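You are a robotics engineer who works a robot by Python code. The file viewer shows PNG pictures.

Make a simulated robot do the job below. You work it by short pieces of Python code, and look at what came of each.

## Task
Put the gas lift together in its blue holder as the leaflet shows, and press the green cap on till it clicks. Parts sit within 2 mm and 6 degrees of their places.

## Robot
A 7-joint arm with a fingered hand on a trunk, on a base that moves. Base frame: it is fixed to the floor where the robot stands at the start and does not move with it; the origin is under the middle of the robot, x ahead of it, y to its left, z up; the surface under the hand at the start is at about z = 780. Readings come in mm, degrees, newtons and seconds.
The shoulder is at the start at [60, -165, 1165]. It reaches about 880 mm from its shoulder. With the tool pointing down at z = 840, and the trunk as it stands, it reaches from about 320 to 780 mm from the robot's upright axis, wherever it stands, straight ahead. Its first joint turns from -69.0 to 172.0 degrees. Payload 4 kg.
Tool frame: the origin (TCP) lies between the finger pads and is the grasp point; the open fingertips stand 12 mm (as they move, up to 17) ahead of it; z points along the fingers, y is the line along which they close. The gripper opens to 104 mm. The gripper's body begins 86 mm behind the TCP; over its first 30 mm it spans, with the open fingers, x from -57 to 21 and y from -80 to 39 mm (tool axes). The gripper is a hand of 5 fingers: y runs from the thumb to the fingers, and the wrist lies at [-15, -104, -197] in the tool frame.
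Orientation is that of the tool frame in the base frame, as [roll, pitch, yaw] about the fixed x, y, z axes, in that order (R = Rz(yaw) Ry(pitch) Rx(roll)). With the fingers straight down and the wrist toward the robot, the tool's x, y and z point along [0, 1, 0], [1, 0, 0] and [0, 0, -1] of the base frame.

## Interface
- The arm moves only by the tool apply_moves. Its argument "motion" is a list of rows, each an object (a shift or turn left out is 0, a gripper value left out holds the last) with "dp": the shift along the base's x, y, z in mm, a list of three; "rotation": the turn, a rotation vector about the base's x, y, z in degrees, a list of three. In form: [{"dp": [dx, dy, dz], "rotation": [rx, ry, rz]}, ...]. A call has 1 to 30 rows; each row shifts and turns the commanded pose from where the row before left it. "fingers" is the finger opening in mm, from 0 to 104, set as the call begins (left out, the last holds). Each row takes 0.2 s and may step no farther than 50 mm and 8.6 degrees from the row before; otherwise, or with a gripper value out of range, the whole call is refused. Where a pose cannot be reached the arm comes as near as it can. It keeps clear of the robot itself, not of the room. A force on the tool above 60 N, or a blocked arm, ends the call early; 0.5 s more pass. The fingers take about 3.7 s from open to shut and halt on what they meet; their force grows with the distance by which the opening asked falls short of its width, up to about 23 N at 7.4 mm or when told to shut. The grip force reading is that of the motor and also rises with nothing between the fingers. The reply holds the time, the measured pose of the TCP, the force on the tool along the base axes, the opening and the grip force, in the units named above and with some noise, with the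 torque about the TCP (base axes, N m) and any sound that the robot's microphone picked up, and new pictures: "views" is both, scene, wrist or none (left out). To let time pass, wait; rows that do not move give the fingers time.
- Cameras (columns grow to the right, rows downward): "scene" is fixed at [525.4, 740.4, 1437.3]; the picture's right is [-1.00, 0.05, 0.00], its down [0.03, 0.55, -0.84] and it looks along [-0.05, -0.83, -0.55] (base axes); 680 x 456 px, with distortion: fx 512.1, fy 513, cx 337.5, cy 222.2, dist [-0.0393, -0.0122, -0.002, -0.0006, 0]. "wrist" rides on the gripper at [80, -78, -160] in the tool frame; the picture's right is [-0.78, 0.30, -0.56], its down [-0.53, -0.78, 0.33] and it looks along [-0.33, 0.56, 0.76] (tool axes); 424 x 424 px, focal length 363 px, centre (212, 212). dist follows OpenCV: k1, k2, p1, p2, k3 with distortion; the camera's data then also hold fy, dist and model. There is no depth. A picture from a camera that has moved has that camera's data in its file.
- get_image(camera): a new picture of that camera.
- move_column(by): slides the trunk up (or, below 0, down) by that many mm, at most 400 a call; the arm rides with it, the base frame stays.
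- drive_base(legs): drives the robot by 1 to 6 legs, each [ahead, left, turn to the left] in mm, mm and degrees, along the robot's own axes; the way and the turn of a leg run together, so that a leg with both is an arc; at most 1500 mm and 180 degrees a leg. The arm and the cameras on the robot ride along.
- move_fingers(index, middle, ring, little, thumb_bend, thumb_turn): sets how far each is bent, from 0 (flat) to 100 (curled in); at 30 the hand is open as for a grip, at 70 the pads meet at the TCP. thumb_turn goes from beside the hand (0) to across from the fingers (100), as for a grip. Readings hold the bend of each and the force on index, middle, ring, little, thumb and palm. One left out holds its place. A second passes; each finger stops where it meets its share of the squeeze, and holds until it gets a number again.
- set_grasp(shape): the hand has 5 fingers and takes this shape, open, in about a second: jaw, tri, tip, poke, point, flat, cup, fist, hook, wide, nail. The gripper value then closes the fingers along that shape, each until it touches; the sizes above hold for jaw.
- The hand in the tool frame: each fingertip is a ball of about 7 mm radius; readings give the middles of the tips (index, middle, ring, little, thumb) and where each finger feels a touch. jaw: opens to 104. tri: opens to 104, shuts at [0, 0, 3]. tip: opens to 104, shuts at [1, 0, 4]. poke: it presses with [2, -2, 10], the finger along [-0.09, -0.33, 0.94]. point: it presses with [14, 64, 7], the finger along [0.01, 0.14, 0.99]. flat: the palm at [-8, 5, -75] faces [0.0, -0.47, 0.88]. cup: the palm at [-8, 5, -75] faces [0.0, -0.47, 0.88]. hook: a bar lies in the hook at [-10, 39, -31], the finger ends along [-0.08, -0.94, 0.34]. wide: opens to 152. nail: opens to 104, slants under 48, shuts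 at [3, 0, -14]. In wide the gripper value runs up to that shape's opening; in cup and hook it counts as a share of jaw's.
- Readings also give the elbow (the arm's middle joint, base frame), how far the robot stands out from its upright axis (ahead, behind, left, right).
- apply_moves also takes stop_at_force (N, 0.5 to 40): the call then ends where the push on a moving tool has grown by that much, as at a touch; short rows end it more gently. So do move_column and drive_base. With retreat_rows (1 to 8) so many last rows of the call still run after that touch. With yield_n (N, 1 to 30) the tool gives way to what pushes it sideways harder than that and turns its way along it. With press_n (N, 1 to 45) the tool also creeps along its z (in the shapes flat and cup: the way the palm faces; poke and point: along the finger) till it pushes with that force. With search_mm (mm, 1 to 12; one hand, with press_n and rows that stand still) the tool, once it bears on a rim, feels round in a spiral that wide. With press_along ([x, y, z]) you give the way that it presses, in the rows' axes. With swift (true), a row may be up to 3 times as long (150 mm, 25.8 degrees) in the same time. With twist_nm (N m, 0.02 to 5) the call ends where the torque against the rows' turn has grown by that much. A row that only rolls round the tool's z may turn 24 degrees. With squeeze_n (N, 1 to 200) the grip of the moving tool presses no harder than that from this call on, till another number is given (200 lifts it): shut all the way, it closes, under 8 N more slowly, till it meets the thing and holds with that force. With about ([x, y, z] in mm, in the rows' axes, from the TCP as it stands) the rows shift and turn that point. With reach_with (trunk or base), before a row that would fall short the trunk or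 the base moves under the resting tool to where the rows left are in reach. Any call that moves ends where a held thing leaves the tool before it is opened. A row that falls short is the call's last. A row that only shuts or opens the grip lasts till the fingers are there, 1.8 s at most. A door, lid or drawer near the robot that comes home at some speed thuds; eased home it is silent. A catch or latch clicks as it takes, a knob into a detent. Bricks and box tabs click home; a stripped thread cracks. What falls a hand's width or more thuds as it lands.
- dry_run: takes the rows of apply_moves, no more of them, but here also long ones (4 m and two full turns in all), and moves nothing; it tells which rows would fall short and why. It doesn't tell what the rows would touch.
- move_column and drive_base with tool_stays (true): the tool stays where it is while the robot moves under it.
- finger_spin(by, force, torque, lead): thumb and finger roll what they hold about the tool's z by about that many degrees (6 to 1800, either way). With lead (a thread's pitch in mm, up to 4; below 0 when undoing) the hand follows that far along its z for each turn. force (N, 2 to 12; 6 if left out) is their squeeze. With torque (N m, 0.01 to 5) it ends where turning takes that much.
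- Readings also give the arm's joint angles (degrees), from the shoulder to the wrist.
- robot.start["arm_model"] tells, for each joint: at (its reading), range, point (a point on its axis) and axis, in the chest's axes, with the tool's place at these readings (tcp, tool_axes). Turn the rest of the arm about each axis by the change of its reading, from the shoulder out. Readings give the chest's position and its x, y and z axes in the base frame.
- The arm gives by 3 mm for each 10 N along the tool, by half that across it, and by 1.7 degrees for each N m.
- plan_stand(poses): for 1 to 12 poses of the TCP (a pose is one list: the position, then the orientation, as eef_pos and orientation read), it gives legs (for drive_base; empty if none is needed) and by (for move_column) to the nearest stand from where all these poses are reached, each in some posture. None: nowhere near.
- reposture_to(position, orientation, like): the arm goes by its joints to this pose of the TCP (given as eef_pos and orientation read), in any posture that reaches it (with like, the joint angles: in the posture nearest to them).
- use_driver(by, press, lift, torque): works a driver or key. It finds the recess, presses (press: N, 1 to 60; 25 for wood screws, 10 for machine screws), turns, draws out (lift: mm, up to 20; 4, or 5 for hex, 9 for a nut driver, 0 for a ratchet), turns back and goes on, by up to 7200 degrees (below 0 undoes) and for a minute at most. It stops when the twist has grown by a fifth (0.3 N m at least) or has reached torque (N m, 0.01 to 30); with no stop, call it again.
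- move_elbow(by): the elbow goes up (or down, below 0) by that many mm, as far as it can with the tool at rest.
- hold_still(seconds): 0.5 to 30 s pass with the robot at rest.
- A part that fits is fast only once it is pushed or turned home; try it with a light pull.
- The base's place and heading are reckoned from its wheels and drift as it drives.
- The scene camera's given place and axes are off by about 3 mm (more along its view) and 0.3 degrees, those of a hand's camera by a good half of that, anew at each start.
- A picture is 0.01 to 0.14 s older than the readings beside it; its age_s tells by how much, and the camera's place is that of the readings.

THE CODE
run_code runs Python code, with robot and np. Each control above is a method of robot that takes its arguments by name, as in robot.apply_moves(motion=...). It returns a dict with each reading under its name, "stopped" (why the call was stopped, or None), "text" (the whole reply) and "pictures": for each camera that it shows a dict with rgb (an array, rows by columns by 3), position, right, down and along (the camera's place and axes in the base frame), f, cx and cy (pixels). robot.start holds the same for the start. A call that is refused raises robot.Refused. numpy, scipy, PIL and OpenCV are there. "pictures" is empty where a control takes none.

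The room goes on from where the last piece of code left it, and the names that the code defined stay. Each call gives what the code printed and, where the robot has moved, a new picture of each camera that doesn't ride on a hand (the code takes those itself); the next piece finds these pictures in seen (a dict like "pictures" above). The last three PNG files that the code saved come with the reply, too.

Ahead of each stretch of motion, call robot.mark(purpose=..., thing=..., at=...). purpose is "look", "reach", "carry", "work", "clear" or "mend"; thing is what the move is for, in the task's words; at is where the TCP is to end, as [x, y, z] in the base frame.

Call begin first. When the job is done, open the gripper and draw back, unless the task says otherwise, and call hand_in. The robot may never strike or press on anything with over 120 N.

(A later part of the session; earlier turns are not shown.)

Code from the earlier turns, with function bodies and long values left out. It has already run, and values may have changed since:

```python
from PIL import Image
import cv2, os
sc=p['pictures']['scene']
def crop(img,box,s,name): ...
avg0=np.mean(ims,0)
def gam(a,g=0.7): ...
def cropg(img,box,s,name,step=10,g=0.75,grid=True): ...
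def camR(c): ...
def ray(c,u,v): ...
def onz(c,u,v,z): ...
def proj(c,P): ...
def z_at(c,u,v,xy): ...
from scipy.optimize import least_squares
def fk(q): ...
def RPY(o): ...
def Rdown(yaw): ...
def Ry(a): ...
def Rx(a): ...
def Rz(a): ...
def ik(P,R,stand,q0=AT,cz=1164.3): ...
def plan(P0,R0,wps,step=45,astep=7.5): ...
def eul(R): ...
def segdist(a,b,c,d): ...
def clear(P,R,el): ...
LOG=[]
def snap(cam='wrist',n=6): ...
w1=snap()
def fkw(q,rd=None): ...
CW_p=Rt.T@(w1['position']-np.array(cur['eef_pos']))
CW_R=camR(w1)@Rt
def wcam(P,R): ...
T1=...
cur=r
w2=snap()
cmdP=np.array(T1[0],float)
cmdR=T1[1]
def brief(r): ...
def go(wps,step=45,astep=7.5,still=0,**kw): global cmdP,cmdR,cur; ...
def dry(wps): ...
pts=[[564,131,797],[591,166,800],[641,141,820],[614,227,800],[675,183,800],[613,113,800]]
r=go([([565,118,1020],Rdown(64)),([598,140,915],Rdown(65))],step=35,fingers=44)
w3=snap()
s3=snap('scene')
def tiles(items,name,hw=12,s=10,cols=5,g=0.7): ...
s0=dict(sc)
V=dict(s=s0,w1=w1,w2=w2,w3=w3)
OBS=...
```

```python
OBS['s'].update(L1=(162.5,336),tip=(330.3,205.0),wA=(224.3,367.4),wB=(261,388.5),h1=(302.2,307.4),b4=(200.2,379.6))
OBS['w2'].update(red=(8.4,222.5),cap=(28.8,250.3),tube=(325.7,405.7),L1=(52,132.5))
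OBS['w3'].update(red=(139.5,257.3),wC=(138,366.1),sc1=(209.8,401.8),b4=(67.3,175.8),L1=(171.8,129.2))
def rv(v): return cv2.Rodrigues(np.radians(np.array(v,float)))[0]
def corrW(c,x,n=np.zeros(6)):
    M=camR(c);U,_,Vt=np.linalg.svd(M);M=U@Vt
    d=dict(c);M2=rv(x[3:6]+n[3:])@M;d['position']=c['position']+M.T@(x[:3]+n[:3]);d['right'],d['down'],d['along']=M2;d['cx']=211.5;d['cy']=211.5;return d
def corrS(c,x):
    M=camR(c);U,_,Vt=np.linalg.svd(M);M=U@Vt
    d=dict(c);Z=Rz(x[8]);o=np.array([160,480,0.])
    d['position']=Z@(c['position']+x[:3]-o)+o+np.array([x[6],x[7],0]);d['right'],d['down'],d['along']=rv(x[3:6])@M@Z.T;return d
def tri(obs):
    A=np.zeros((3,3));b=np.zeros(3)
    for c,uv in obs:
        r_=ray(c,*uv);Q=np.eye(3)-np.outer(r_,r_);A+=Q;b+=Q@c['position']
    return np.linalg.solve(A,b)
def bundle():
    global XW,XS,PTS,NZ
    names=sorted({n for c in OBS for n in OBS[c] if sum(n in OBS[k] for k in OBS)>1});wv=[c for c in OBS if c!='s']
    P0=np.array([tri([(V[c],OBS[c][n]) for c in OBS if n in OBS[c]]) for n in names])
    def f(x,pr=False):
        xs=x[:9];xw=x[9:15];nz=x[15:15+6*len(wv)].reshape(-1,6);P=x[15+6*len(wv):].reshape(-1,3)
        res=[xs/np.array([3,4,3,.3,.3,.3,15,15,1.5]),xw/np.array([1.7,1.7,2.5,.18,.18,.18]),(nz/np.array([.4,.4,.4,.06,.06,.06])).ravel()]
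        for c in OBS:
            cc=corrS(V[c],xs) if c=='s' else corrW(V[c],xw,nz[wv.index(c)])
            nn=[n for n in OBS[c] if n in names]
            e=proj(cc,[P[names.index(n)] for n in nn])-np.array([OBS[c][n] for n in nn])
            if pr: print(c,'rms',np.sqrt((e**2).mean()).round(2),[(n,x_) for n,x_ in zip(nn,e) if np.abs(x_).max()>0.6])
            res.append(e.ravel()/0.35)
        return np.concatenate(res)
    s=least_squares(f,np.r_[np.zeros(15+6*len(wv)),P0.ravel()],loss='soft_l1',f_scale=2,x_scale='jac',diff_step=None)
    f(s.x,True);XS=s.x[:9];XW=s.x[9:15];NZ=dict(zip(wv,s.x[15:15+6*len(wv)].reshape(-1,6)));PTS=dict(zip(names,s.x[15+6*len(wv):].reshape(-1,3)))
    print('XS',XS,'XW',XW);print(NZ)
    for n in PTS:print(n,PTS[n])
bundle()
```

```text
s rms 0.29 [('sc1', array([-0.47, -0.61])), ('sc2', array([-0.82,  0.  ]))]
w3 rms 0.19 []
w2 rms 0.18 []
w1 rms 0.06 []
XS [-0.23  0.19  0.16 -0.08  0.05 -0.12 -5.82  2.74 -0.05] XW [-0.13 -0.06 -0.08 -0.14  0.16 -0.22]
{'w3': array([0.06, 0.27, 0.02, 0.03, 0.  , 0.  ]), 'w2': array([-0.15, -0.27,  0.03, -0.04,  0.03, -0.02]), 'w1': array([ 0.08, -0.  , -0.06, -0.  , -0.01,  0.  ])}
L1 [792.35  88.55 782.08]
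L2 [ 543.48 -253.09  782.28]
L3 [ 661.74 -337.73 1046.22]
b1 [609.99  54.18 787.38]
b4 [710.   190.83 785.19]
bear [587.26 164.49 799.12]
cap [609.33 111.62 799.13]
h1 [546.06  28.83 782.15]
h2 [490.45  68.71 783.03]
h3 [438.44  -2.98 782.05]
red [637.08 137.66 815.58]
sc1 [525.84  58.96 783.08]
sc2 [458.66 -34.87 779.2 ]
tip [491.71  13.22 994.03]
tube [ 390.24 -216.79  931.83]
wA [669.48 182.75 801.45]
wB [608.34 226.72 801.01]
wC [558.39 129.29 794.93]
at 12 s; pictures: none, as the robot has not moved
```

```python
from scipy.ndimage import map_coordinates, gaussian_filter1d
def basis(n):
    n=n/np.linalg.norm(n);a=np.cross([0,1,0],n);a/=np.linalg.norm(a);return a,np.cross(n,a),n
def nrm(p): return rv([p[3],p[4],0])@np.array([0,0,1.])
# p = x,y,z(top centre), rx, ry, R, r, h
def ringpts(p,spec):
    a,b,n=basis(nrm(p));th,kind=spec
    d=np.cos(th)[:,None]*a+np.sin(th)[:,None]*b;t=-np.sin(th)[:,None]*a+np.cos(th)[:,None]*b
    rad=np.where(kind==2,p[6],p[5]);dz=np.where(kind==1,p[7],0)
    side=kind>=10;dz=np.where(side,(kind-10)*p[7],dz);t=np.where(side[:,None],n,t)
    return p[:3]+rad[:,None]*d-dz[:,None]*n,t
def mkspec(p,c,hole=True,N=60,sides=0):
    a,b,n=basis(nrm(p));th=np.linspace(0,2*np.pi,N,endpoint=False)
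    d=np.cos(th)[:,None]*a+np.sin(th)[:,None]*b
    near=((c['position']-(p[:3]+p[5]*d))*d).sum(1)>0
    T=[th];K=[near*1.0]
    if hole: T.append(th[::2]);K.append(np.full(len(th[::2]),2.))
    if sides:
        v=c['position']-p[:3];t0=np.arctan2(v@b,v@a);dt=np.arccos(p[5]/np.hypot(v@a,v@b))
        for s_ in (1,-1): T.append(np.full(sides,t0+s_*dt));K.append(10+np.linspace(0.1,0.9,sides))
    return np.concatenate(T),np.concatenate(K)
def edgeoff(img,uv,nn,w):
    s=np.arange(-w-1.5,w+1.51,0.25);X=uv[:,None,:]+s[None,:,None]*nn[:,None,:]
    prof=np.stack([map_coordinates(img[...,k],[X[...,1],X[...,0]],order=1,mode='nearest') for k in range(3)],-1)
    g=np.linalg.norm(gaussian_filter1d(prof,2.0,axis=1,order=1),axis=2)*4
    gw=g*np.exp(-0.5*(s/(1.3*w))**2);gw[:,np.abs(s)>w]=0
    i=gw.argmax(1);k=np.arange(len(i))
    for _ in range(2): i=np.clip(i+(g[k,i+1]>g[k,i])*1-(g[k,i-1]>g[k,i])*1,2,len(s)-3)
    den=g[k,i-1]-2*g[k,i]+g[k,i+1];sub=np.clip(0.5*(g[k,i-1]-g[k,i+1])/np.where(den<-1e-6,den,-1e9),-1,1)
    ok=(g[k,i]>=g[k,i-1])&(g[k,i]>=g[k,i+1])&(uv[:,0]>3)&(uv[:,1]>3)&(uv[:,0]<img.shape[1]-3)&(uv[:,1]<img.shape[0]-3)
    return s[i]+0.25*sub,g[k,i]*ok
def fitring(p0,cams,sig,hole=True,sides=0,ws=(3,2,1.5,1,1),masks=None,gmin=5):
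    p0=np.array(p0,float);p=p0.copy();sig=np.array(sig,float)
    for w_ in ws:
        D=[]
        for ci,c in enumerate(cams):
            isS='dist' in c
            sp=mkspec(p,c,hole and not isS,30 if isS else 72,sides);P,T=ringpts(p,sp);uv=proj(c,P);t=proj(c,P+0.1*T)-uv;t/=np.linalg.norm(t,axis=1)[:,None];nn=np.c_[t[:,1],-t[:,0]]
            o,g=edgeoff(c['rgb'],uv,nn,max(1,w_/2) if isS else w_);wt=np.clip(g/20,0,1)*(g>gmin)
            if masks and masks[ci] is not None: wt=wt*masks[ci](uv,P,sp)
            D.append((c,sp,uv+o[:,None]*nn,nn,wt))
        def f(x): return np.concatenate([((proj(c,ringpts(x,sp)[0])-e)*nn).sum(1)*wt/0.3 for c,sp,e,nn,wt in D]+[(x-p0)/sig])
        s=least_squares(f,p,loss='cauchy',f_scale=1.5,x_scale=np.minimum(sig,1));p=s.x
    return p,D
def showfit(items,name,size=400,cols=3,g=0.7):
    T=[]
    for p,D,lab in items:
        for c,sp,e,nn,wt in D:
            uv=proj(c,ringpts(p,sp)[0]);ctr=(uv.max(0)+uv.min(0))/2;hw=(uv.max(0)-uv.min(0)).max()*0.75;s=size/2/hw
            M=np.array([[1/s,0,ctr[0]-hw],[0,1/s,ctr[1]-hw]])
            t=cv2.warpAffine(gam(c['rgb'],g),M,(size,size),flags=cv2.INTER_CUBIC|cv2.WARP_INVERSE_MAP)
            for q,w_ in zip(uv,wt): cv2.circle(t,tuple(np.round((q-ctr+hw)*s).astype(int).tolist()),1,(255,0,255) if w_>0 else (0,0,255),-1)
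            cv2.putText(t,lab,(3,14),0,0.5,(0,255,255),1);T.append(t)
    while len(T)%cols:T.append(np.zeros_like(T[0]))
    Image.fromarray(np.vstack([np.hstack(T[i:i+cols]) for i in range(0,len(T),cols)])).save(name)
def desc(p):
    n=nrm(p);return f"top {p[:3]} tilt {np.degrees(np.arccos(n[2])):.1f} toward {np.degrees(np.arctan2(n[1],n[0])):.0f} OD {2*p[5]:.2f} ID {2*p[6]:.2f} h {p[7]:.2f}"
cS=corrS(s0,XS);c3=corrW(w3,XW,NZ['w3']);c2=corrW(w2,XW,NZ['w2'])
def tl(t,hd): return [-t*np.sin(np.radians(hd)),t*np.cos(np.radians(hd))]
FIT={};it=[]
for n,t,R_,r_,h_,st in [('wA',(0,0),13.5,4.4,2.5,.01),('wB',(0,0),13.5,4.4,2.5,.01),('wC',tl(35,-25),12.5,4.2,2.5,20),('bear',tl(30,-66),13,4.4,6,20),('red',(0,0),13,6.5,20,.01)]:
    p,D=fitring([*PTS[n],*t,R_,r_,h_],[c3,cS],[3,3,3,st,st,3,3,3],sides=5 if n=='red' else 0);FIT[n]=p;it.append((p,D,n));print(n,desc(p))
showfit(it,'a.png',300,4)
```

```text
wA top [669.62 182.55 800.79] tilt 0.0 toward -130 OD 26.30 ID 9.03 h 0.99
wB top [608.07 226.89 800.9 ] tilt 0.0 toward -146 OD 26.71 ID 9.26 h 0.30
wC top [558.3  130.47 797.73] tilt 33.6 toward -23 OD 25.44 ID 8.51 h 2.35
bear top [587.31 164.04 797.57] tilt 30.7 toward -56 OD 26.21 ID 8.78 h 5.35
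red top [637.39 137.3  814.6 ] tilt 0.0 toward 158 OD 25.96 ID 13.27 h 16.02
at 12 s; pictures: a.png
```

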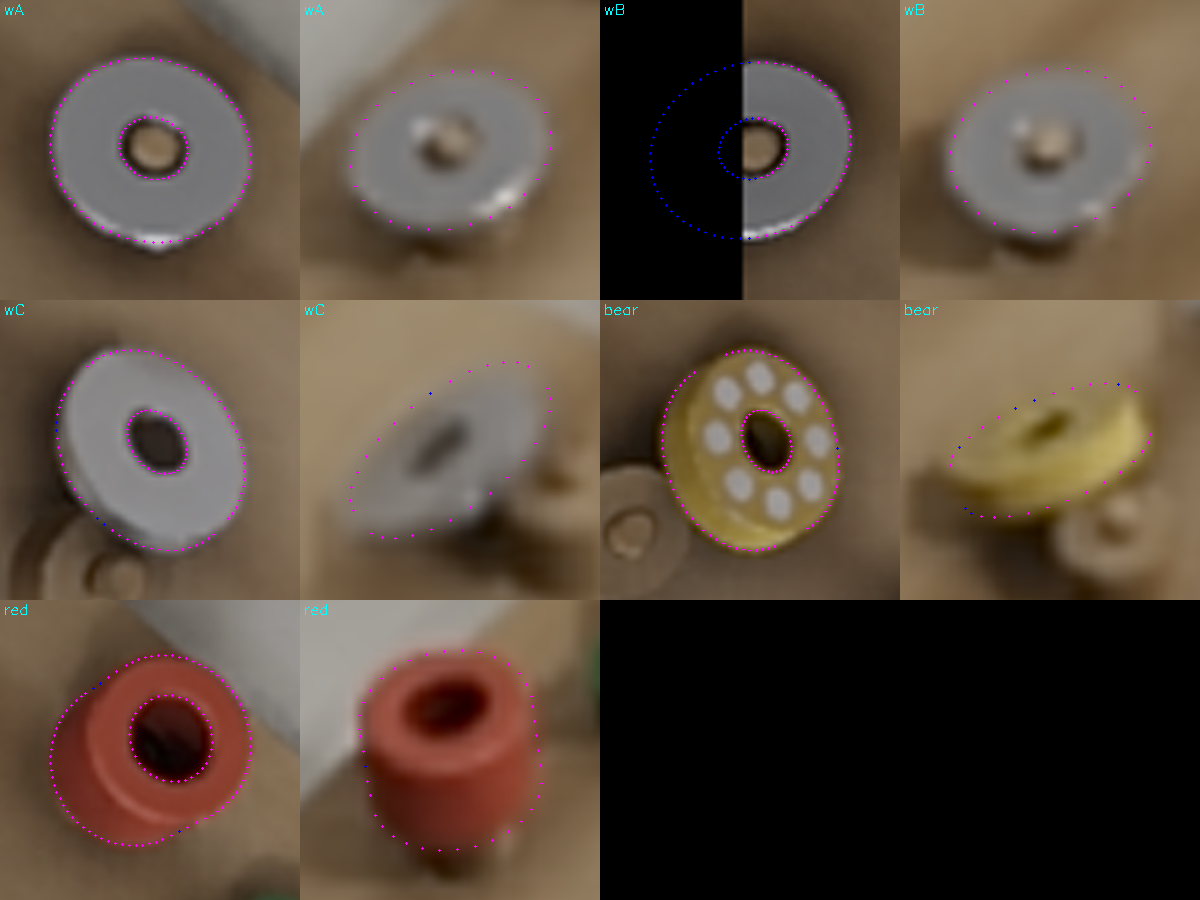

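```python
robot.mark(purpose='reach',thing='red buffer',at=[637.5,137.3,812])
r=go([([637.3,137.2,845],Rdown(65)),([637.3,137.2,812.5],Rdown(65))],step=25,fingers=38)
w4=snap();s4=snap('scene');LOG.append(('w4',r,w4,s4))
c4=corrW(w4,XW)
def tipsW(r): 
    R=RPY(r['orientation']);return np.array([np.array(r['eef_pos'])+R@np.array(r['fingertips'][i]) for i in (0,4)])
print(tipsW(r),tipsW(r).mean(0))
p,D=fitring(FIT['red'],[c3,c4,cS],[3,3,3,.01,.01,3,3,3],sides=5);print(desc(p))
def view(c,box,s,name,P=None,g=0.7):
    im=cropg(c['rgb'],box,s,name,g=g,step=10 if s>3 else 20)
    if P is not None:
        for q in proj(c,P): cv2.drawMarker(im,(int((q[0]+.5-box[0])*s),int((q[1]+.5-box[1])*s)),(255,0,255),cv2.MARKER_CROSS,12,1)
    Image.fromarray(im).save(name)
view(c4,(60,170,300,424),4.5,'a.png',np.vstack([tipsW(r),p[:3]]))
view(corrS(s4,XS),(200,300,310,390),9,'b.png',np.vstack([tipsW(r),p[:3]]))
```

```text
{'time': 13.2, 'stopped': None, 'eef_pos': [636.8, 137.6, 813.1], 'orientation': [180.0, 0.0, 65.1], 'force': [-0.1, 0.2, -0.1], 'moment': [0.0, -0.02, 0.01], 'finger_gap': 38.0, 'finger_force': 0.1, 'finger forces': [0.1, 0.0, 0.0, 0.0, 0.1, 0.0], 'joint angles': [77.7, 29.8, -100.1, 95.9, 40.6, -59.2, 72.9], 'elbow': [263.7, 15.9, 1097.5]} tips [-0.7, 27.5, 3.9] [-0.4, -27.3, 2.9]
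  >> joints allow a turn about the tool's z of: [140.0, -40.0]
[[661.45 125.39 809.2 ]
 [611.87 148.73 810.2 ]] [636.66 137.06 809.7 ]
top [635.79 139.54 820.25] tilt 0.0 toward 169 OD 25.06 ID 12.83 h 15.96
at 13 s; pictures: scene, a.png, b.png
```

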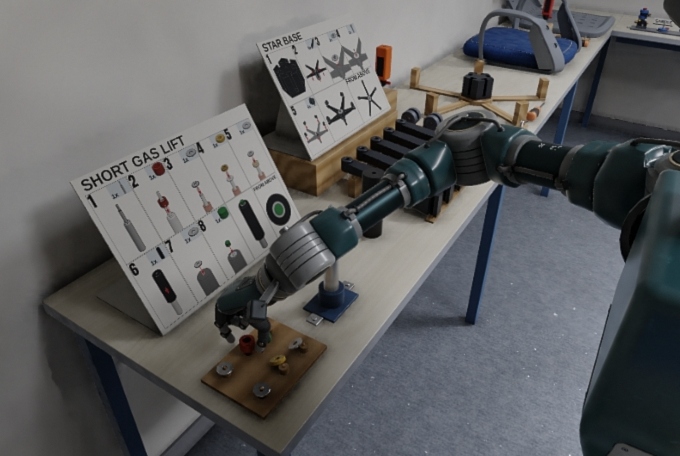

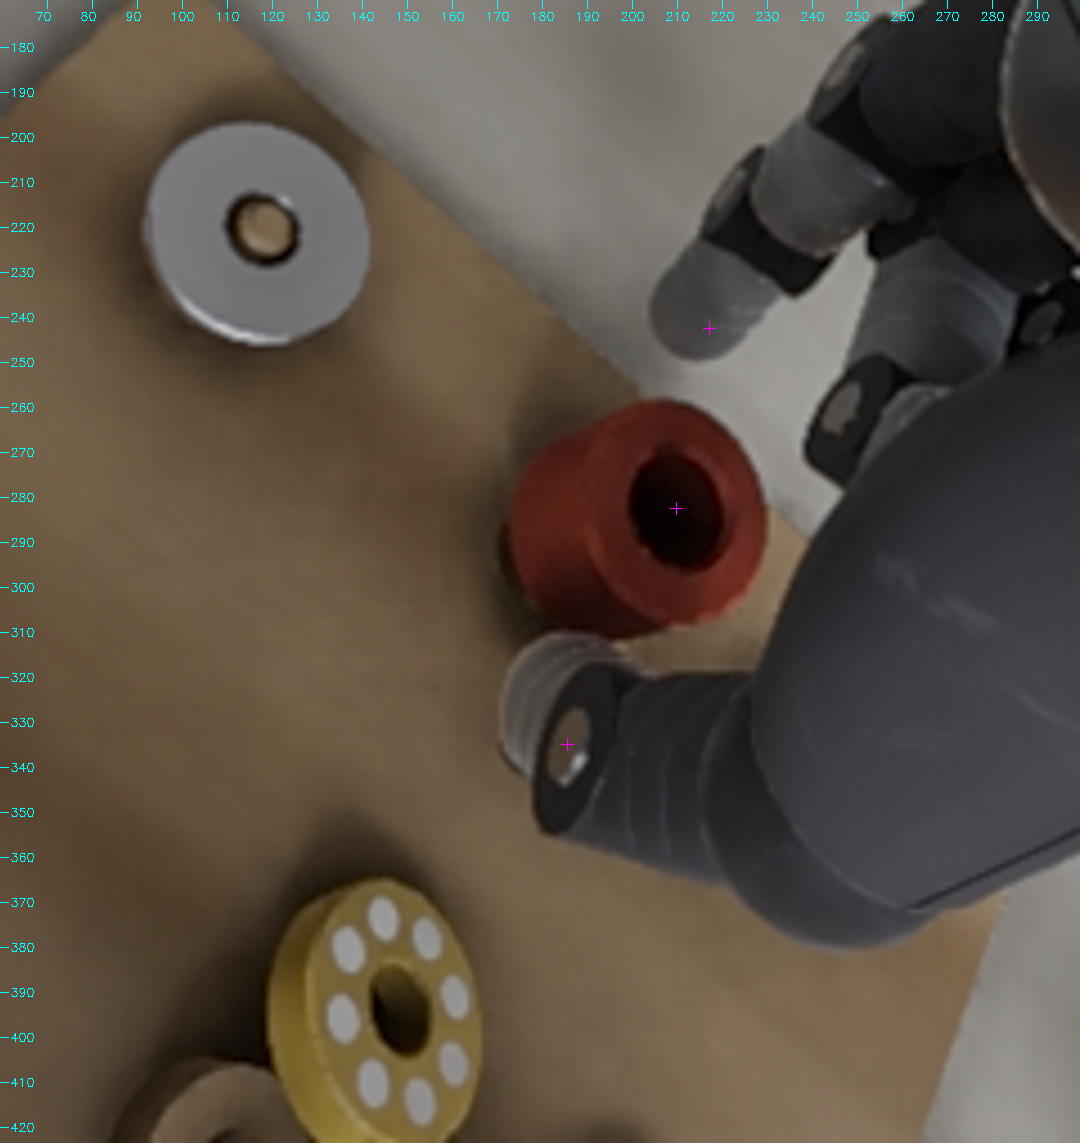

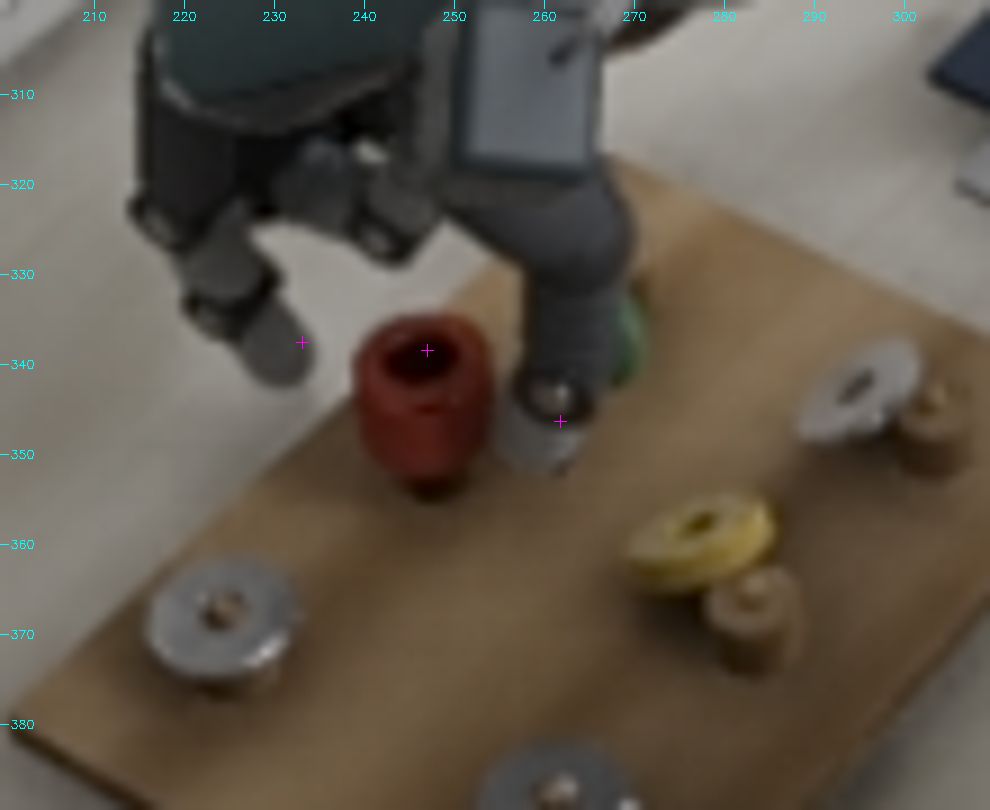

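```python
def toTool(P,c_raw):
    # tool pose from the (averaged) raw wrist camera pose
    M=camR(c_raw);U,_,Vt=np.linalg.svd(M.T@CW_R);R=U@Vt;T=c_raw['position']-R@CW_p
    return (np.array(P)-T)@R
def toolpose(c_raw):
    M=camR(c_raw);U,_,Vt=np.linalg.svd(M.T@CW_R);R=U@Vt;return c_raw['position']-R@CW_p,R
A=[];B=[]
for L in LOG:
    Rt=RPY(L[1]['orientation']);A.append(Rt.T@(L[2]['position']-np.array(L[1]['eef_pos'])));B.append(camR(L[2])@Rt)
print(np.array(A))
print([robot.get_image(camera='wrist')['pictures']['wrist']['position'] for i in range(4)])
CW_p=np.mean(A[1:],0);U,_,Vt=np.linalg.svd(np.mean(B[1:],0));CW_R=U@Vt
it=[]
for n,h_ in (('red',16),('wA',2),('bear',5.5)):
    p0=FIT[n].copy();p0[5]=13;p0[7]=h_
    p,D=fitring(p0,[c4],[10,10,10,.01,.01,.001,3,3] if n!='bear' else [10,10,10,10,10,.001,3,3],sides=5 if n=='red' else 0,ws=(5,4,3,2,1,1));print(n,desc(p),'tool',toTool(p[:3],w4),'shift',p[:3]-PTS[n]);it.append((p,D,n))
showfit(it,'a.png',400,3)
items=[]
for L in LOG[1:]:
    for cc in (corrS(L[3],XS),):
        for q in proj(cc,tipsW(L[1])): items.append((cc['rgb'],q[0],q[1],L[0]))
tiles(items,'b.png',hw=14,s=10,cols=4)
items=[]
for L in LOG[1:]:
    for cc in (corrW(L[2],XW),):
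        for q in proj(cc,tipsW(L[1])): items.append((cc['rgb'],q[0],q[1],L[0]))
tiles(items,'c.png',hw=35,s=4,cols=4)
```

```text
[[  79.73  -77.19 -160.03]
 [  79.94  -76.93 -159.6 ]
 [  80.97  -77.95 -160.4 ]
 [  79.36  -75.09 -158.3 ]]
[array([602.1, 241.2, 971.4]), array([602.1, 241.2, 971.4]), array([602.1, 241.2, 971.4]), array([602.1, 241.2, 971.4])]
red top [637.21 135.29 814.04] tilt 0.0 toward 163 OD 26.00 ID 13.22 h 16.46 tool [-1.24 -0.29 -2.06] shift [ 0.13 -2.37 -1.54]
wA top [668.85 181.39 801.82] tilt 0.0 toward -123 OD 26.00 ID 8.95 h 0.79 tool [53.9   8.97 10.18] shift [-0.63 -1.36  0.38]
bear top [587.08 162.44 797.78] tilt 30.6 toward -57 OD 26.00 ID 9.30 h 5.80 tool [  2.26 -57.21  14.16] shift [-0.18 -2.05 -1.34]
at 13 s; pictures: a.png, b.png, c.png
```

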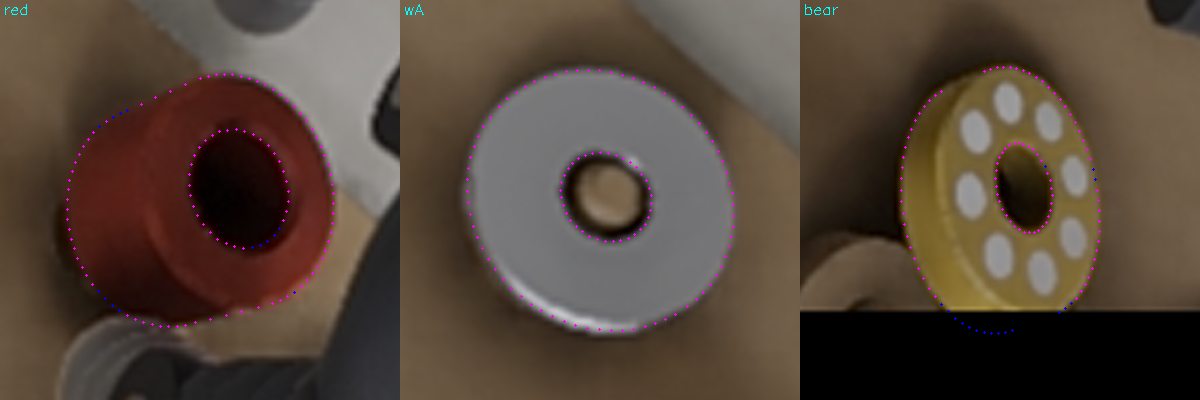

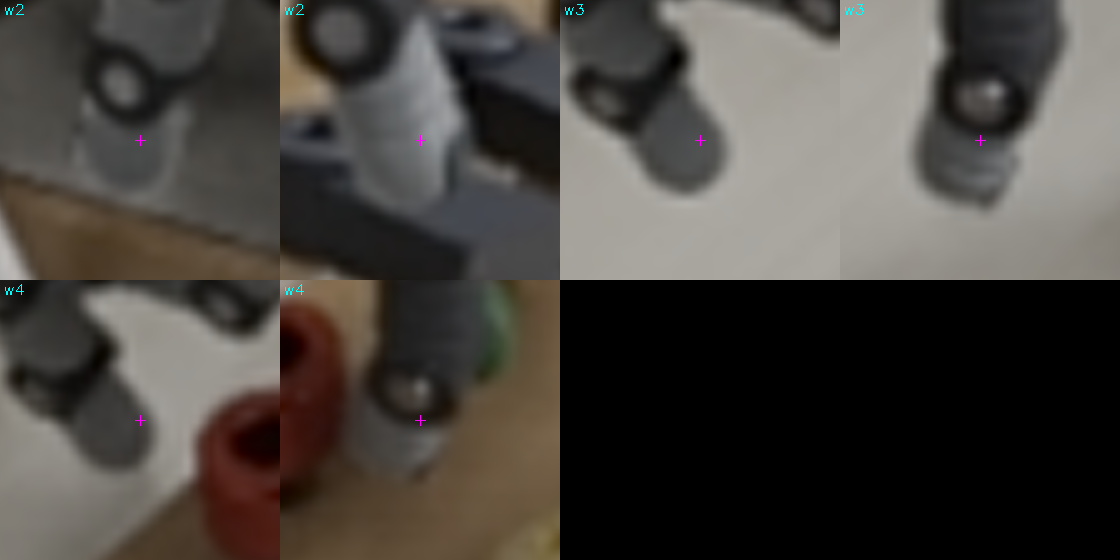

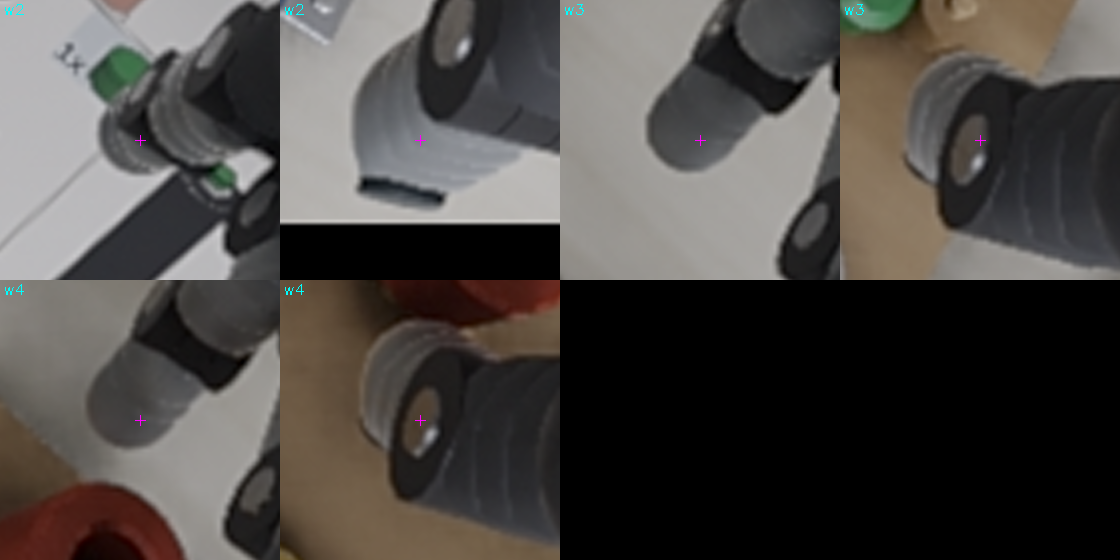

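```python
r=robot.apply_moves(motion=[dict(dp=[0,0,0])],views='both');cur=r;brief(r)
wq=r['pictures']['wrist'];Rt=RPY(r['orientation']);print(Rt.T@(wq['position']-np.array(r['eef_pos'])),camR(wq)@Rt,wq['position'],r['chest position'])
w5=snap();print(w5['position'])
s5=snap('scene')
print(cv2.phaseCorrelate(w4['rgb'][150:300,40:165,1].copy(),w5['rgb'][150:300,40:165,1].copy()))
```

```text
{'time': 13.4, 'stopped': None, 'eef_pos': [636.8, 137.7, 813.2], 'orientation': [179.9, 0.0, 65.2], 'force': [0.1, -0.4, 0.6], 'moment': [0.01, -0.03, -0.02], 'finger_gap': 38.0, 'finger_force': 0.0, 'finger forces': [0.1, 0.1, 0.0, 0.0, 0.0, 0.0], 'joint angles': [77.7, 29.8, -100.1, 96.0, 40.6, -59.2, 72.9], 'elbow': [263.7, 15.9, 1097.5]} tips [-0.7, 27.5, 3.9] [-0.4, -27.3, 2.9]
  >> mean force: [0.53, -0.37, -0.26]
  >> joints allow a turn about the tool's z of: [140.0, -40.0]
[  79.49  -74.68 -158.43] [[-0.78  0.29 -0.55]
 [-0.53 -0.78  0.33]
 [-0.33  0.55  0.76]] [602.1 241.3 971.5] [162.1, 478.0, 1165.6]
[602.1 241.3 971.5]
((0.5716270521841693, 0.24556123419451126), 0.9898093812957187)
at 13 s; pictures: scene
```

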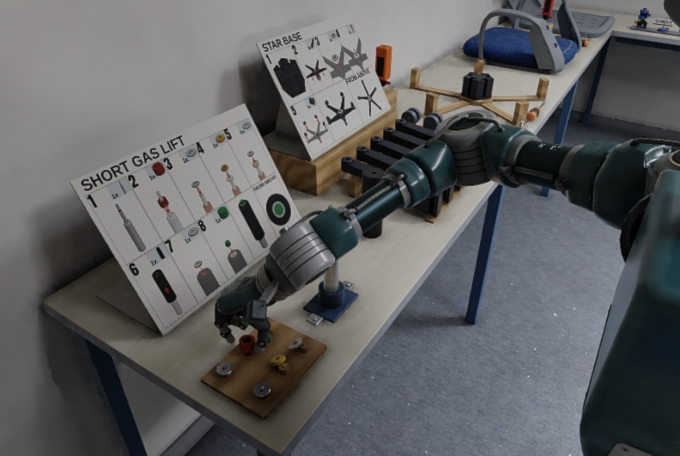

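```python
CW_p=np.array([80,-78,-160.])
def circfit(c,uv,rad,a0,a1):
    x=np.array([*uv,rad],float);th=np.radians(np.linspace(a0,a1,25));nn=np.c_[np.cos(th),np.sin(th)]
    for w_ in (2,1.5,1,1):
        P=x[:2]+x[2]*nn;o,g=edgeoff(c['rgb'],P,nn,w_);E=P+o[:,None]*nn
        x=least_squares(lambda y:(np.linalg.norm(E-y[:2],axis=1)-y[2])*(g>4),x,loss='cauchy',f_scale=.3).x
    return x
V['w4']=w4
OBS['w4']={n:tuple(proj(c4,p[:3])[0]) for p,D,n in it}
OBS['w3'].update({n:tuple(proj(c3,FIT[n][:3])[0]) for n in ('red','wA','bear')})
print(OBS['w4'],OBS['w3'])
bundle()
for (w_,s_,rd,uw,us,key) in ((w3,s3,LOG[2][1],(216,235),(246.5,293),'w3'),(w4,s4,LOG[3][1],(214.5,238.5),(230.3,338.3),'w4')):
    cw=corrW(w_,XW,NZ[key]);cs=corrS(s_,XS)
    us=proj(cs,tipsW(rd)[0])[0]+[-1.7,1.1]
    a=circfit(cw,uw,10.7,50,200);b=circfit(cs,us,4,-10,140);P=tri([(cw,a[:2]),(cs,b[:2])])
    print(key,a,b,'P',P,'tool',toTool(P,w_),'read',rd['fingertips'][0],'rad',a[2]*np.linalg.norm(P-cw['position'])/362.8,'res',proj(cs,P)-b[:2])
```

```text
{'red': (np.float64(209.8648077704827), np.float64(282.5295384335685)), 'wA': (np.float64(117.95952538946442), np.float64(220.63989951653707)), 'bear': (np.float64(148.5657345087122), np.float64(393.83306818526074))} {'wA': (np.float64(78.78213570158908), np.float64(216.1273422773073)), 'red': (np.float64(139.72011831881815), np.float64(257.2426304609044)), 'cap': (160.7, 297.1), 'b1': (210.9, 300.9), 'bear': (np.float64(95.27354084767423), np.float64(326.3706309577189)), 'wC': (138, 366.1), 'wB': (2.5, 293.5), 'b4': (67.3, 175.8), 'L1': (171.8, 129.2), 'sc1': (209.8, 401.8)}
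s rms 0.29 [('sc1', array([-0.48, -0.66])), ('sc2', array([-0.83,  0.  ]))]
w3 rms 0.19 []
w2 rms 0.18 []
w1 rms 0.07 []
w4 rms 0.11 []
XS [-0.22  0.18 -0.   -0.14  0.04 -0.1  -5.56  2.51 -0.1 ] XW [-0.08 -0.12 -0.1  -0.1   0.01 -0.21]
{'w3': array([ 0.34,  0.39,  0.29,  0.03, -0.03,  0.02]), 'w2': array([-0.14, -0.25,  0.05, -0.04,  0.03, -0.03]), 'w1': array([ 0.1 , -0.  , -0.07, -0.  , -0.02,  0.  ]), 'w4': array([-0.31, -0.12, -0.27, -0.  ,  0.02, -0.01])}
L1 [792.09  86.89 782.31]
L2 [ 542.83 -254.65  782.85]
L3 [ 661.07 -338.64 1047.04]
b1 [609.64  52.76 787.81]
b4 [709.79 189.35 785.34]
bear [587.05 162.93 798.93]
cap [609.05 110.25 799.42]
h1 [545.7   27.47 782.55]
h2 [490.14  67.44 783.44]
h3 [438.04  -4.22 782.54]
red [636.86 136.24 815.79]
sc1 [525.49  57.68 783.62]
sc2 [458.23 -36.18 779.68]
tip [491.41  12.65 994.83]
tube [ 389.68 -217.54  932.88]
wA [669.12 181.21 801.55]
wB [608.16 225.42 801.27]
wC [558.13 127.98 795.22]
w3 [216.58 235.39  11.  ] [246.61 293.12   4.21] P [628.15 127.44 908.46] tool [-1.79 31.65  6.64] read [0.0, 29.0, 3.6] rad 6.528552980081752 res [[0.1  0.08]]
w4 [214.92 238.6   11.24] [230.65 338.76   3.97] P [665.21 124.14 806.46] tool [ 0.35 28.45  4.97] read [-0.7, 27.5, 3.9] rad 6.575266212088617 res [[0.21 0.19]]
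at 13 s; pictures: none, as the robot has not moved
```

```python
c5=corrW(w5,XW);p0=FIT['red'].copy();p0[5]=13;p0[:3]=PTS['red']
p,D=fitring(p0,[c5],[10,10,1,.01,.01,.001,3,3],sides=5,ws=(4,3,2,1,1));e=toTool(p[:3],w5);print(desc(p),e,toolpose(w5)[0])
d=cmdR@np.array([e[0],e[1]-0.3,0]);print(d)
robot.mark(purpose='reach',thing='red buffer',at=list(cmdP+d))
r=go([(cmdP+d,cmdR)],still=5,fingers=0,squeeze_n=10)
w6=snap();print(toolpose(w6)[0])
c6=corrW(w6,XW);p,D=fitring(p,[c6],[10,10,1,10,10,.001,3,.01],sides=5,ws=(4,3,2,1,1));print(desc(p),toTool(p[:3],w6))
view(c6,(140,200,280,360),6,'a.png',p[:3])
```

```text
top [637.   135.11 814.74] tilt 0.0 toward 154 OD 26.00 ID 13.33 h 16.30 [-1.71 -1.78 -3.21] [639.33 135.9  811.53]
[-2.6  -0.67 -0.  ]
{'time': 15.1, 'stopped': None, 'eef_pos': [634.8, 138.7, 812.2], 'orientation': [179.9, 0.0, 65.2], 'force': [0.2, 0.5, 0.8], 'moment': [-0.01, 0.01, -0.02], 'finger_gap': 20.4, 'finger_force': 10.3, 'finger forces': [9.2, 0.1, 0.0, 0.1, 9.2, 0.0], 'joint angles': [77.7, 30.1, -100.1, 96.6, 40.4, -59.5, 73.1], 'elbow': [262.8, 15.9, 1096.2]} tips [-0.3, 14.9, 4.3] [-0.2, -20.1, 2.3]
  >> mean force: [0.1, -0.14, 0.01]
  >> touch: [[0.5, 11.2, 4.8], -, -, -, [-0.4, -13.6, 3.0]]
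  >> joints allow a turn about the tool's z of: [150.0, -40.0]
[636.36 138.13 811.87]
top [635.79 137.35 815.54] tilt 0.5 toward -131 OD 26.00 ID 13.24 h 16.30 [-0.94 -0.19 -3.67]
at 15 s; pictures: scene, a.png
```

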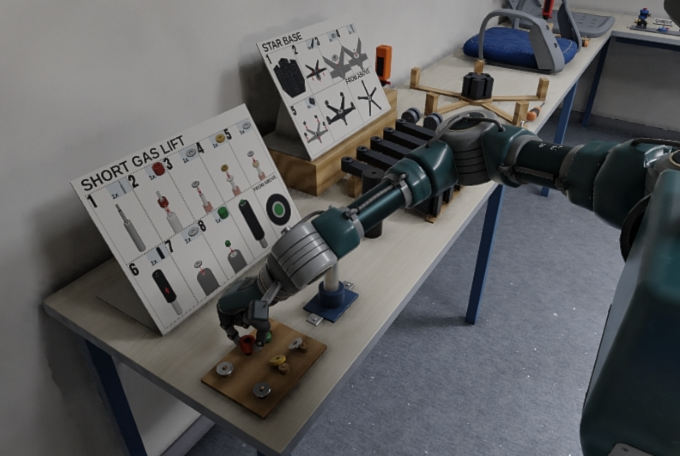

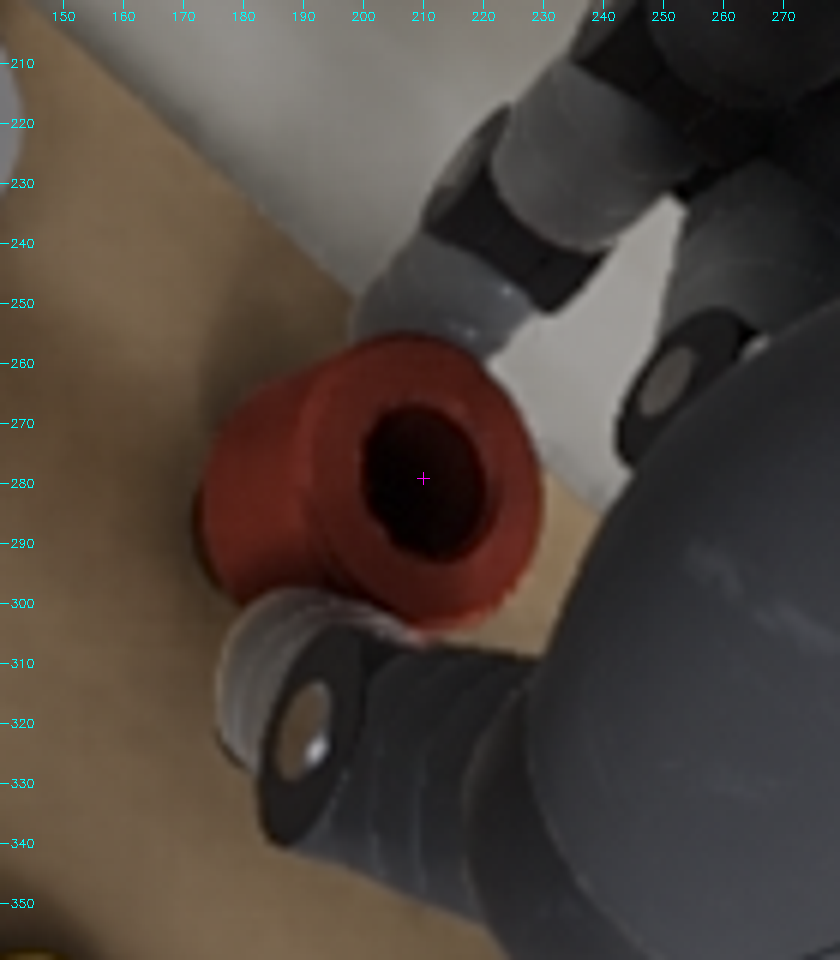

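```python
robot.mark(purpose='carry',thing='red buffer',at=[491.5,12.5,1018])
wps=[(cmdP+[0,0,25],cmdR),([570,85,990],Rdown(80)),([530,48,1022],Rdown(86)),([491.5,12.5,1019],Rdown(90))]
dry(wps)
r=go(wps,step=40)
w7=snap();s7=snap('scene');print(toolpose(w7)[0])
c7=corrW(w7,XW);cs7=corrS(s7,XS)
def fromTool(P,c_raw):
    T,R=toolpose(c_raw);return T+R@np.array(P)
p0=p.copy();p0[:3]=fromTool(toTool(p[:3],w6),w7)
p,D=fitring(p0,[c7],[10,10,1,10,10,.001,3,.01],sides=5,ws=(4,3,2,1,1));print(desc(p),toTool(p[:3],w7))
view(c7,(60,220,260,380),6,'a.png',[p[:3],PTS['tip']])
view(cs7,(290,160,370,260),10,'b.png',[p[:3],PTS['tip']])
```

```text
every row is in reach
fingertips at the last pose, as now bent (base frame): [[506.0, 12.0, 1015.0], [487.0, 3.0, 1072.0], [483.0, -13.0, 1080.0], [483.0, -24.0, 1086.0], [471.0, 12.0, 1016.0]]
{'time': 17.6, 'stopped': None, 'eef_pos': [491.8, 14.6, 1018.9], 'orientation': [180.0, -0.2, 89.9], 'force': [0.4, -0.5, 0.5], 'moment': [0.01, -0.02, 0.01], 'finger_gap': 20.4, 'finger_force': 9.6, 'finger forces': [9.0, 0.0, 0.0, 0.1, 9.1, 0.0], 'joint angles': [96.8, 64.8, -89.0, 108.5, 89.1, -59.3, 9.8], 'elbow': [70.0, -21.1, 1182.9]} tips [-0.3, 14.9, 4.3] [0.1, -18.6, 2.4]
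  >> touch: [[0.0, 10.6, 3.5], -, -, -, [1.4, -14.1, 3.1]]
  >> joints allow a turn about the tool's z of: [180.0, -170.0]
[ 494.51   14.64 1018.49]
top [ 495.1    13.68 1021.39] tilt 0.7 toward 43 OD 26.00 ID 13.26 h 16.30 [-0.95  0.59 -2.9 ]
at 18 s; pictures: scene, a.png, b.png
```

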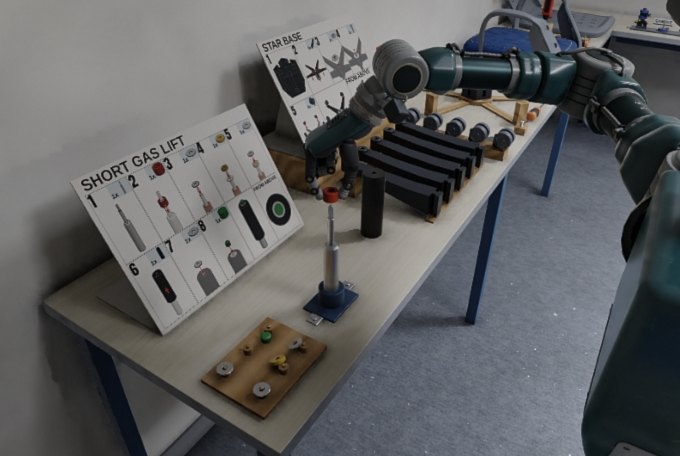

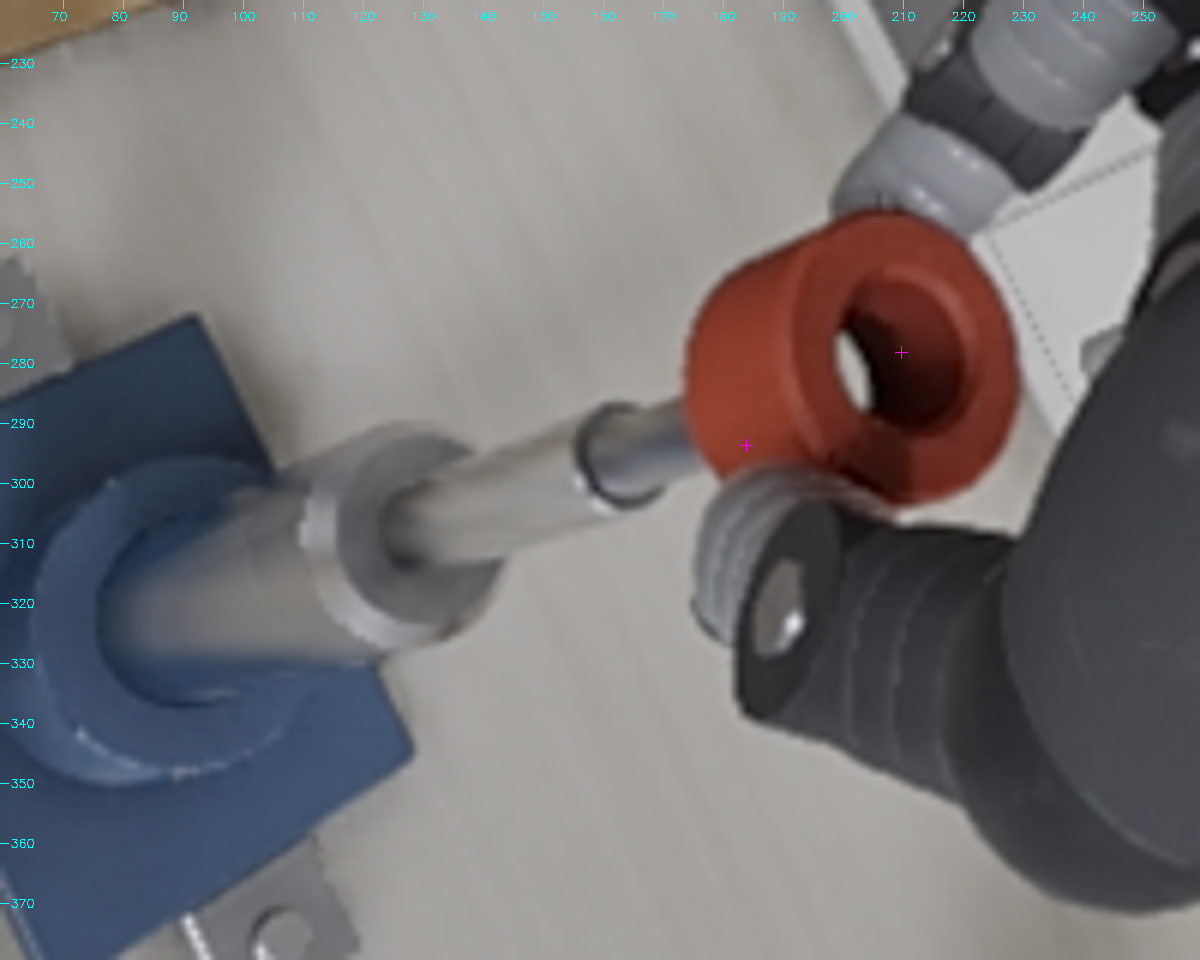

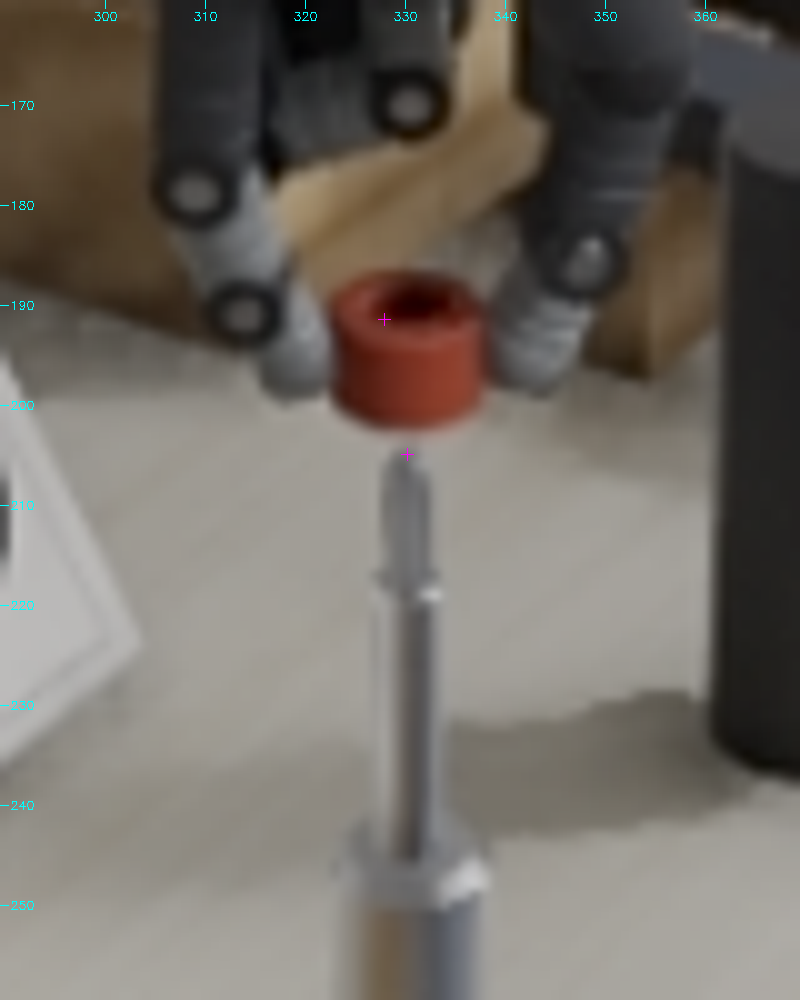

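```python
def fitcirc(c,C,R_,arcs=None,ws=(3,2,1,1),sigR=1,N=60):
    # horizontal circle at fixed height; arcs: list of (a0,a1) degrees measured from the direction toward the camera
    x=np.array([C[0],C[1],R_],float);z=C[2];v=c['position'][:2]-x[:2];t0=np.degrees(np.arctan2(v[1],v[0]))
    th=np.radians(t0+np.concatenate([np.arange(a,b,360/N) for a,b in (arcs or [(-180,180)])]))
    F=lambda x,t=th:np.c_[x[0]+x[2]*np.cos(t),x[1]+x[2]*np.sin(t),np.full(len(t),z)]
    for w_ in ws:
        uv=proj(c,F(x));t=proj(c,F(x,th+.01))-uv;t/=np.linalg.norm(t,axis=1)[:,None];nn=np.c_[t[:,1],-t[:,0]]
        o,g=edgeoff(c['rgb'],uv,nn,w_);E=uv+o[:,None]*nn;wt=np.clip(g/10,0,1)*(g>2)
        x=least_squares(lambda y:np.r_[((proj(c,F(y))-E)*nn).sum(1)*wt/.3,(y[2]-R_)/sigR],x,loss='cauchy',f_scale=1.5).x
    return np.array([x[0],x[1],z]),x[2],F(x)
def dots(c,box,s,name,P,g=0.7):
    im=cropg(c['rgb'],box,s,name,g=g)
    for q in proj(c,P): cv2.circle(im,(int((q[0]+.5-box[0])*s),int((q[1]+.5-box[1])*s)),1,(255,0,255),-1)
    Image.fromarray(im).save(name)
cS=corrS(s0,XS)
for n,(u,v) in dict(tip=(330.3,204.8),sh=(330.2,217.4),cyl=(330.8,245),hold=(331,287)).items(): print(n,z_at(cS,u,v,PTS['tip'][:2]))
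A=fitcirc(c7,onz(c7,162.6,295.3,969),5.2,[(-120,120)],ws=(1.5,1,1));print(A[:2])
B=fitcirc(c7,onz(c7,129.5,307.5,911),12,[(-140,140)]);print(B[:2])
C=fitcirc(c7,onz(c7,90,322,816),22.5,[(-100,100)],ws=(2,1,1));print(C[:2])
dots(c7,(50,250,230,370),6.5,'a.png',np.vstack([A[2],B[2],C[2],ringpts(p,D[0][1])[0]]))
c2=corrW(w2,XW,NZ['w2'])
A2=fitcirc(c2,onz(c2,171.3,332,969),5.2,[(-120,120)],ws=(1.5,1,1));print(A2[:2])
B2=fitcirc(c2,onz(c2,145.3,336.5,911),12,[(-140,140)]);print(B2[:2])
ps0=p.copy();ps0[:3]=[491.5,12.5,1022];ps0[3:5]=0
ps,Ds=fitring(ps0,[cs7],[5,.01,5,.01,.01,1,.01,.01],sides=5,ws=(3,2,2,2));print(desc(ps))
def rodx(c,z0,z1,R_,y=12.5,x0=491.5):
    # x of an upright cylinder's axis from its two side edges in the scene picture
    zs=np.linspace(z0,z1,12);xs=np.arange(-R_-5,R_+5.01,0.1)
    Q=np.array([[x0+x,y,z] for z in zs for x in xs]);uv=proj(c,Q)
    pr=np.stack([map_coordinates(c['rgb'][...,k],[uv[:,1],uv[:,0]],order=3) for k in range(3)],-1).reshape(12,-1,3).mean(0)
    g=np.linalg.norm(gaussian_filter1d(pr,3,axis=0,order=1),axis=1)
    a=xs[np.argmax(g*(np.abs(xs+R_)<2))];b=xs[np.argmax(g*(np.abs(xs-R_)<2))];return round(x0+(a+b)/2,2),round(b-a,2)
print(rodx(cs7,976,988,4),rodx(cS,976,988,4),rodx(cS,925,960,6),rodx(cS,840,890,14))
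showfit([(ps,Ds,'red')],'b.png',400,1)
```

```text
tip [491.4   12.65 995.22]
sh [491.81  12.63 970.36]
cyl [491.32  12.65 912.98]
hold [491.82  12.63 817.09]
(array([494.48,  13.93, 969.  ]), np.float64(5.738083426182045))
(array([495.18,  12.83, 911.  ]), np.float64(11.683452658676462))
(array([494.67,  14.35, 816.  ]), np.float64(23.58107531585261))
(array([491.74,  11.48, 969.  ]), np.float64(5.638498565012526))
(array([491.68,  10.03, 911.  ]), np.float64(11.565883056276308))
top [ 491.71   12.5  1023.01] tilt 0.0 toward 11 OD 24.98 ID 13.26 h 16.30
(np.float64(491.9), np.float64(8.4)) (np.float64(492.0), np.float64(8.4)) (np.float64(492.3), np.float64(9.6)) (np.float64(492.2), np.float64(25.6))
at 18 s; pictures: a.png, b.png
```

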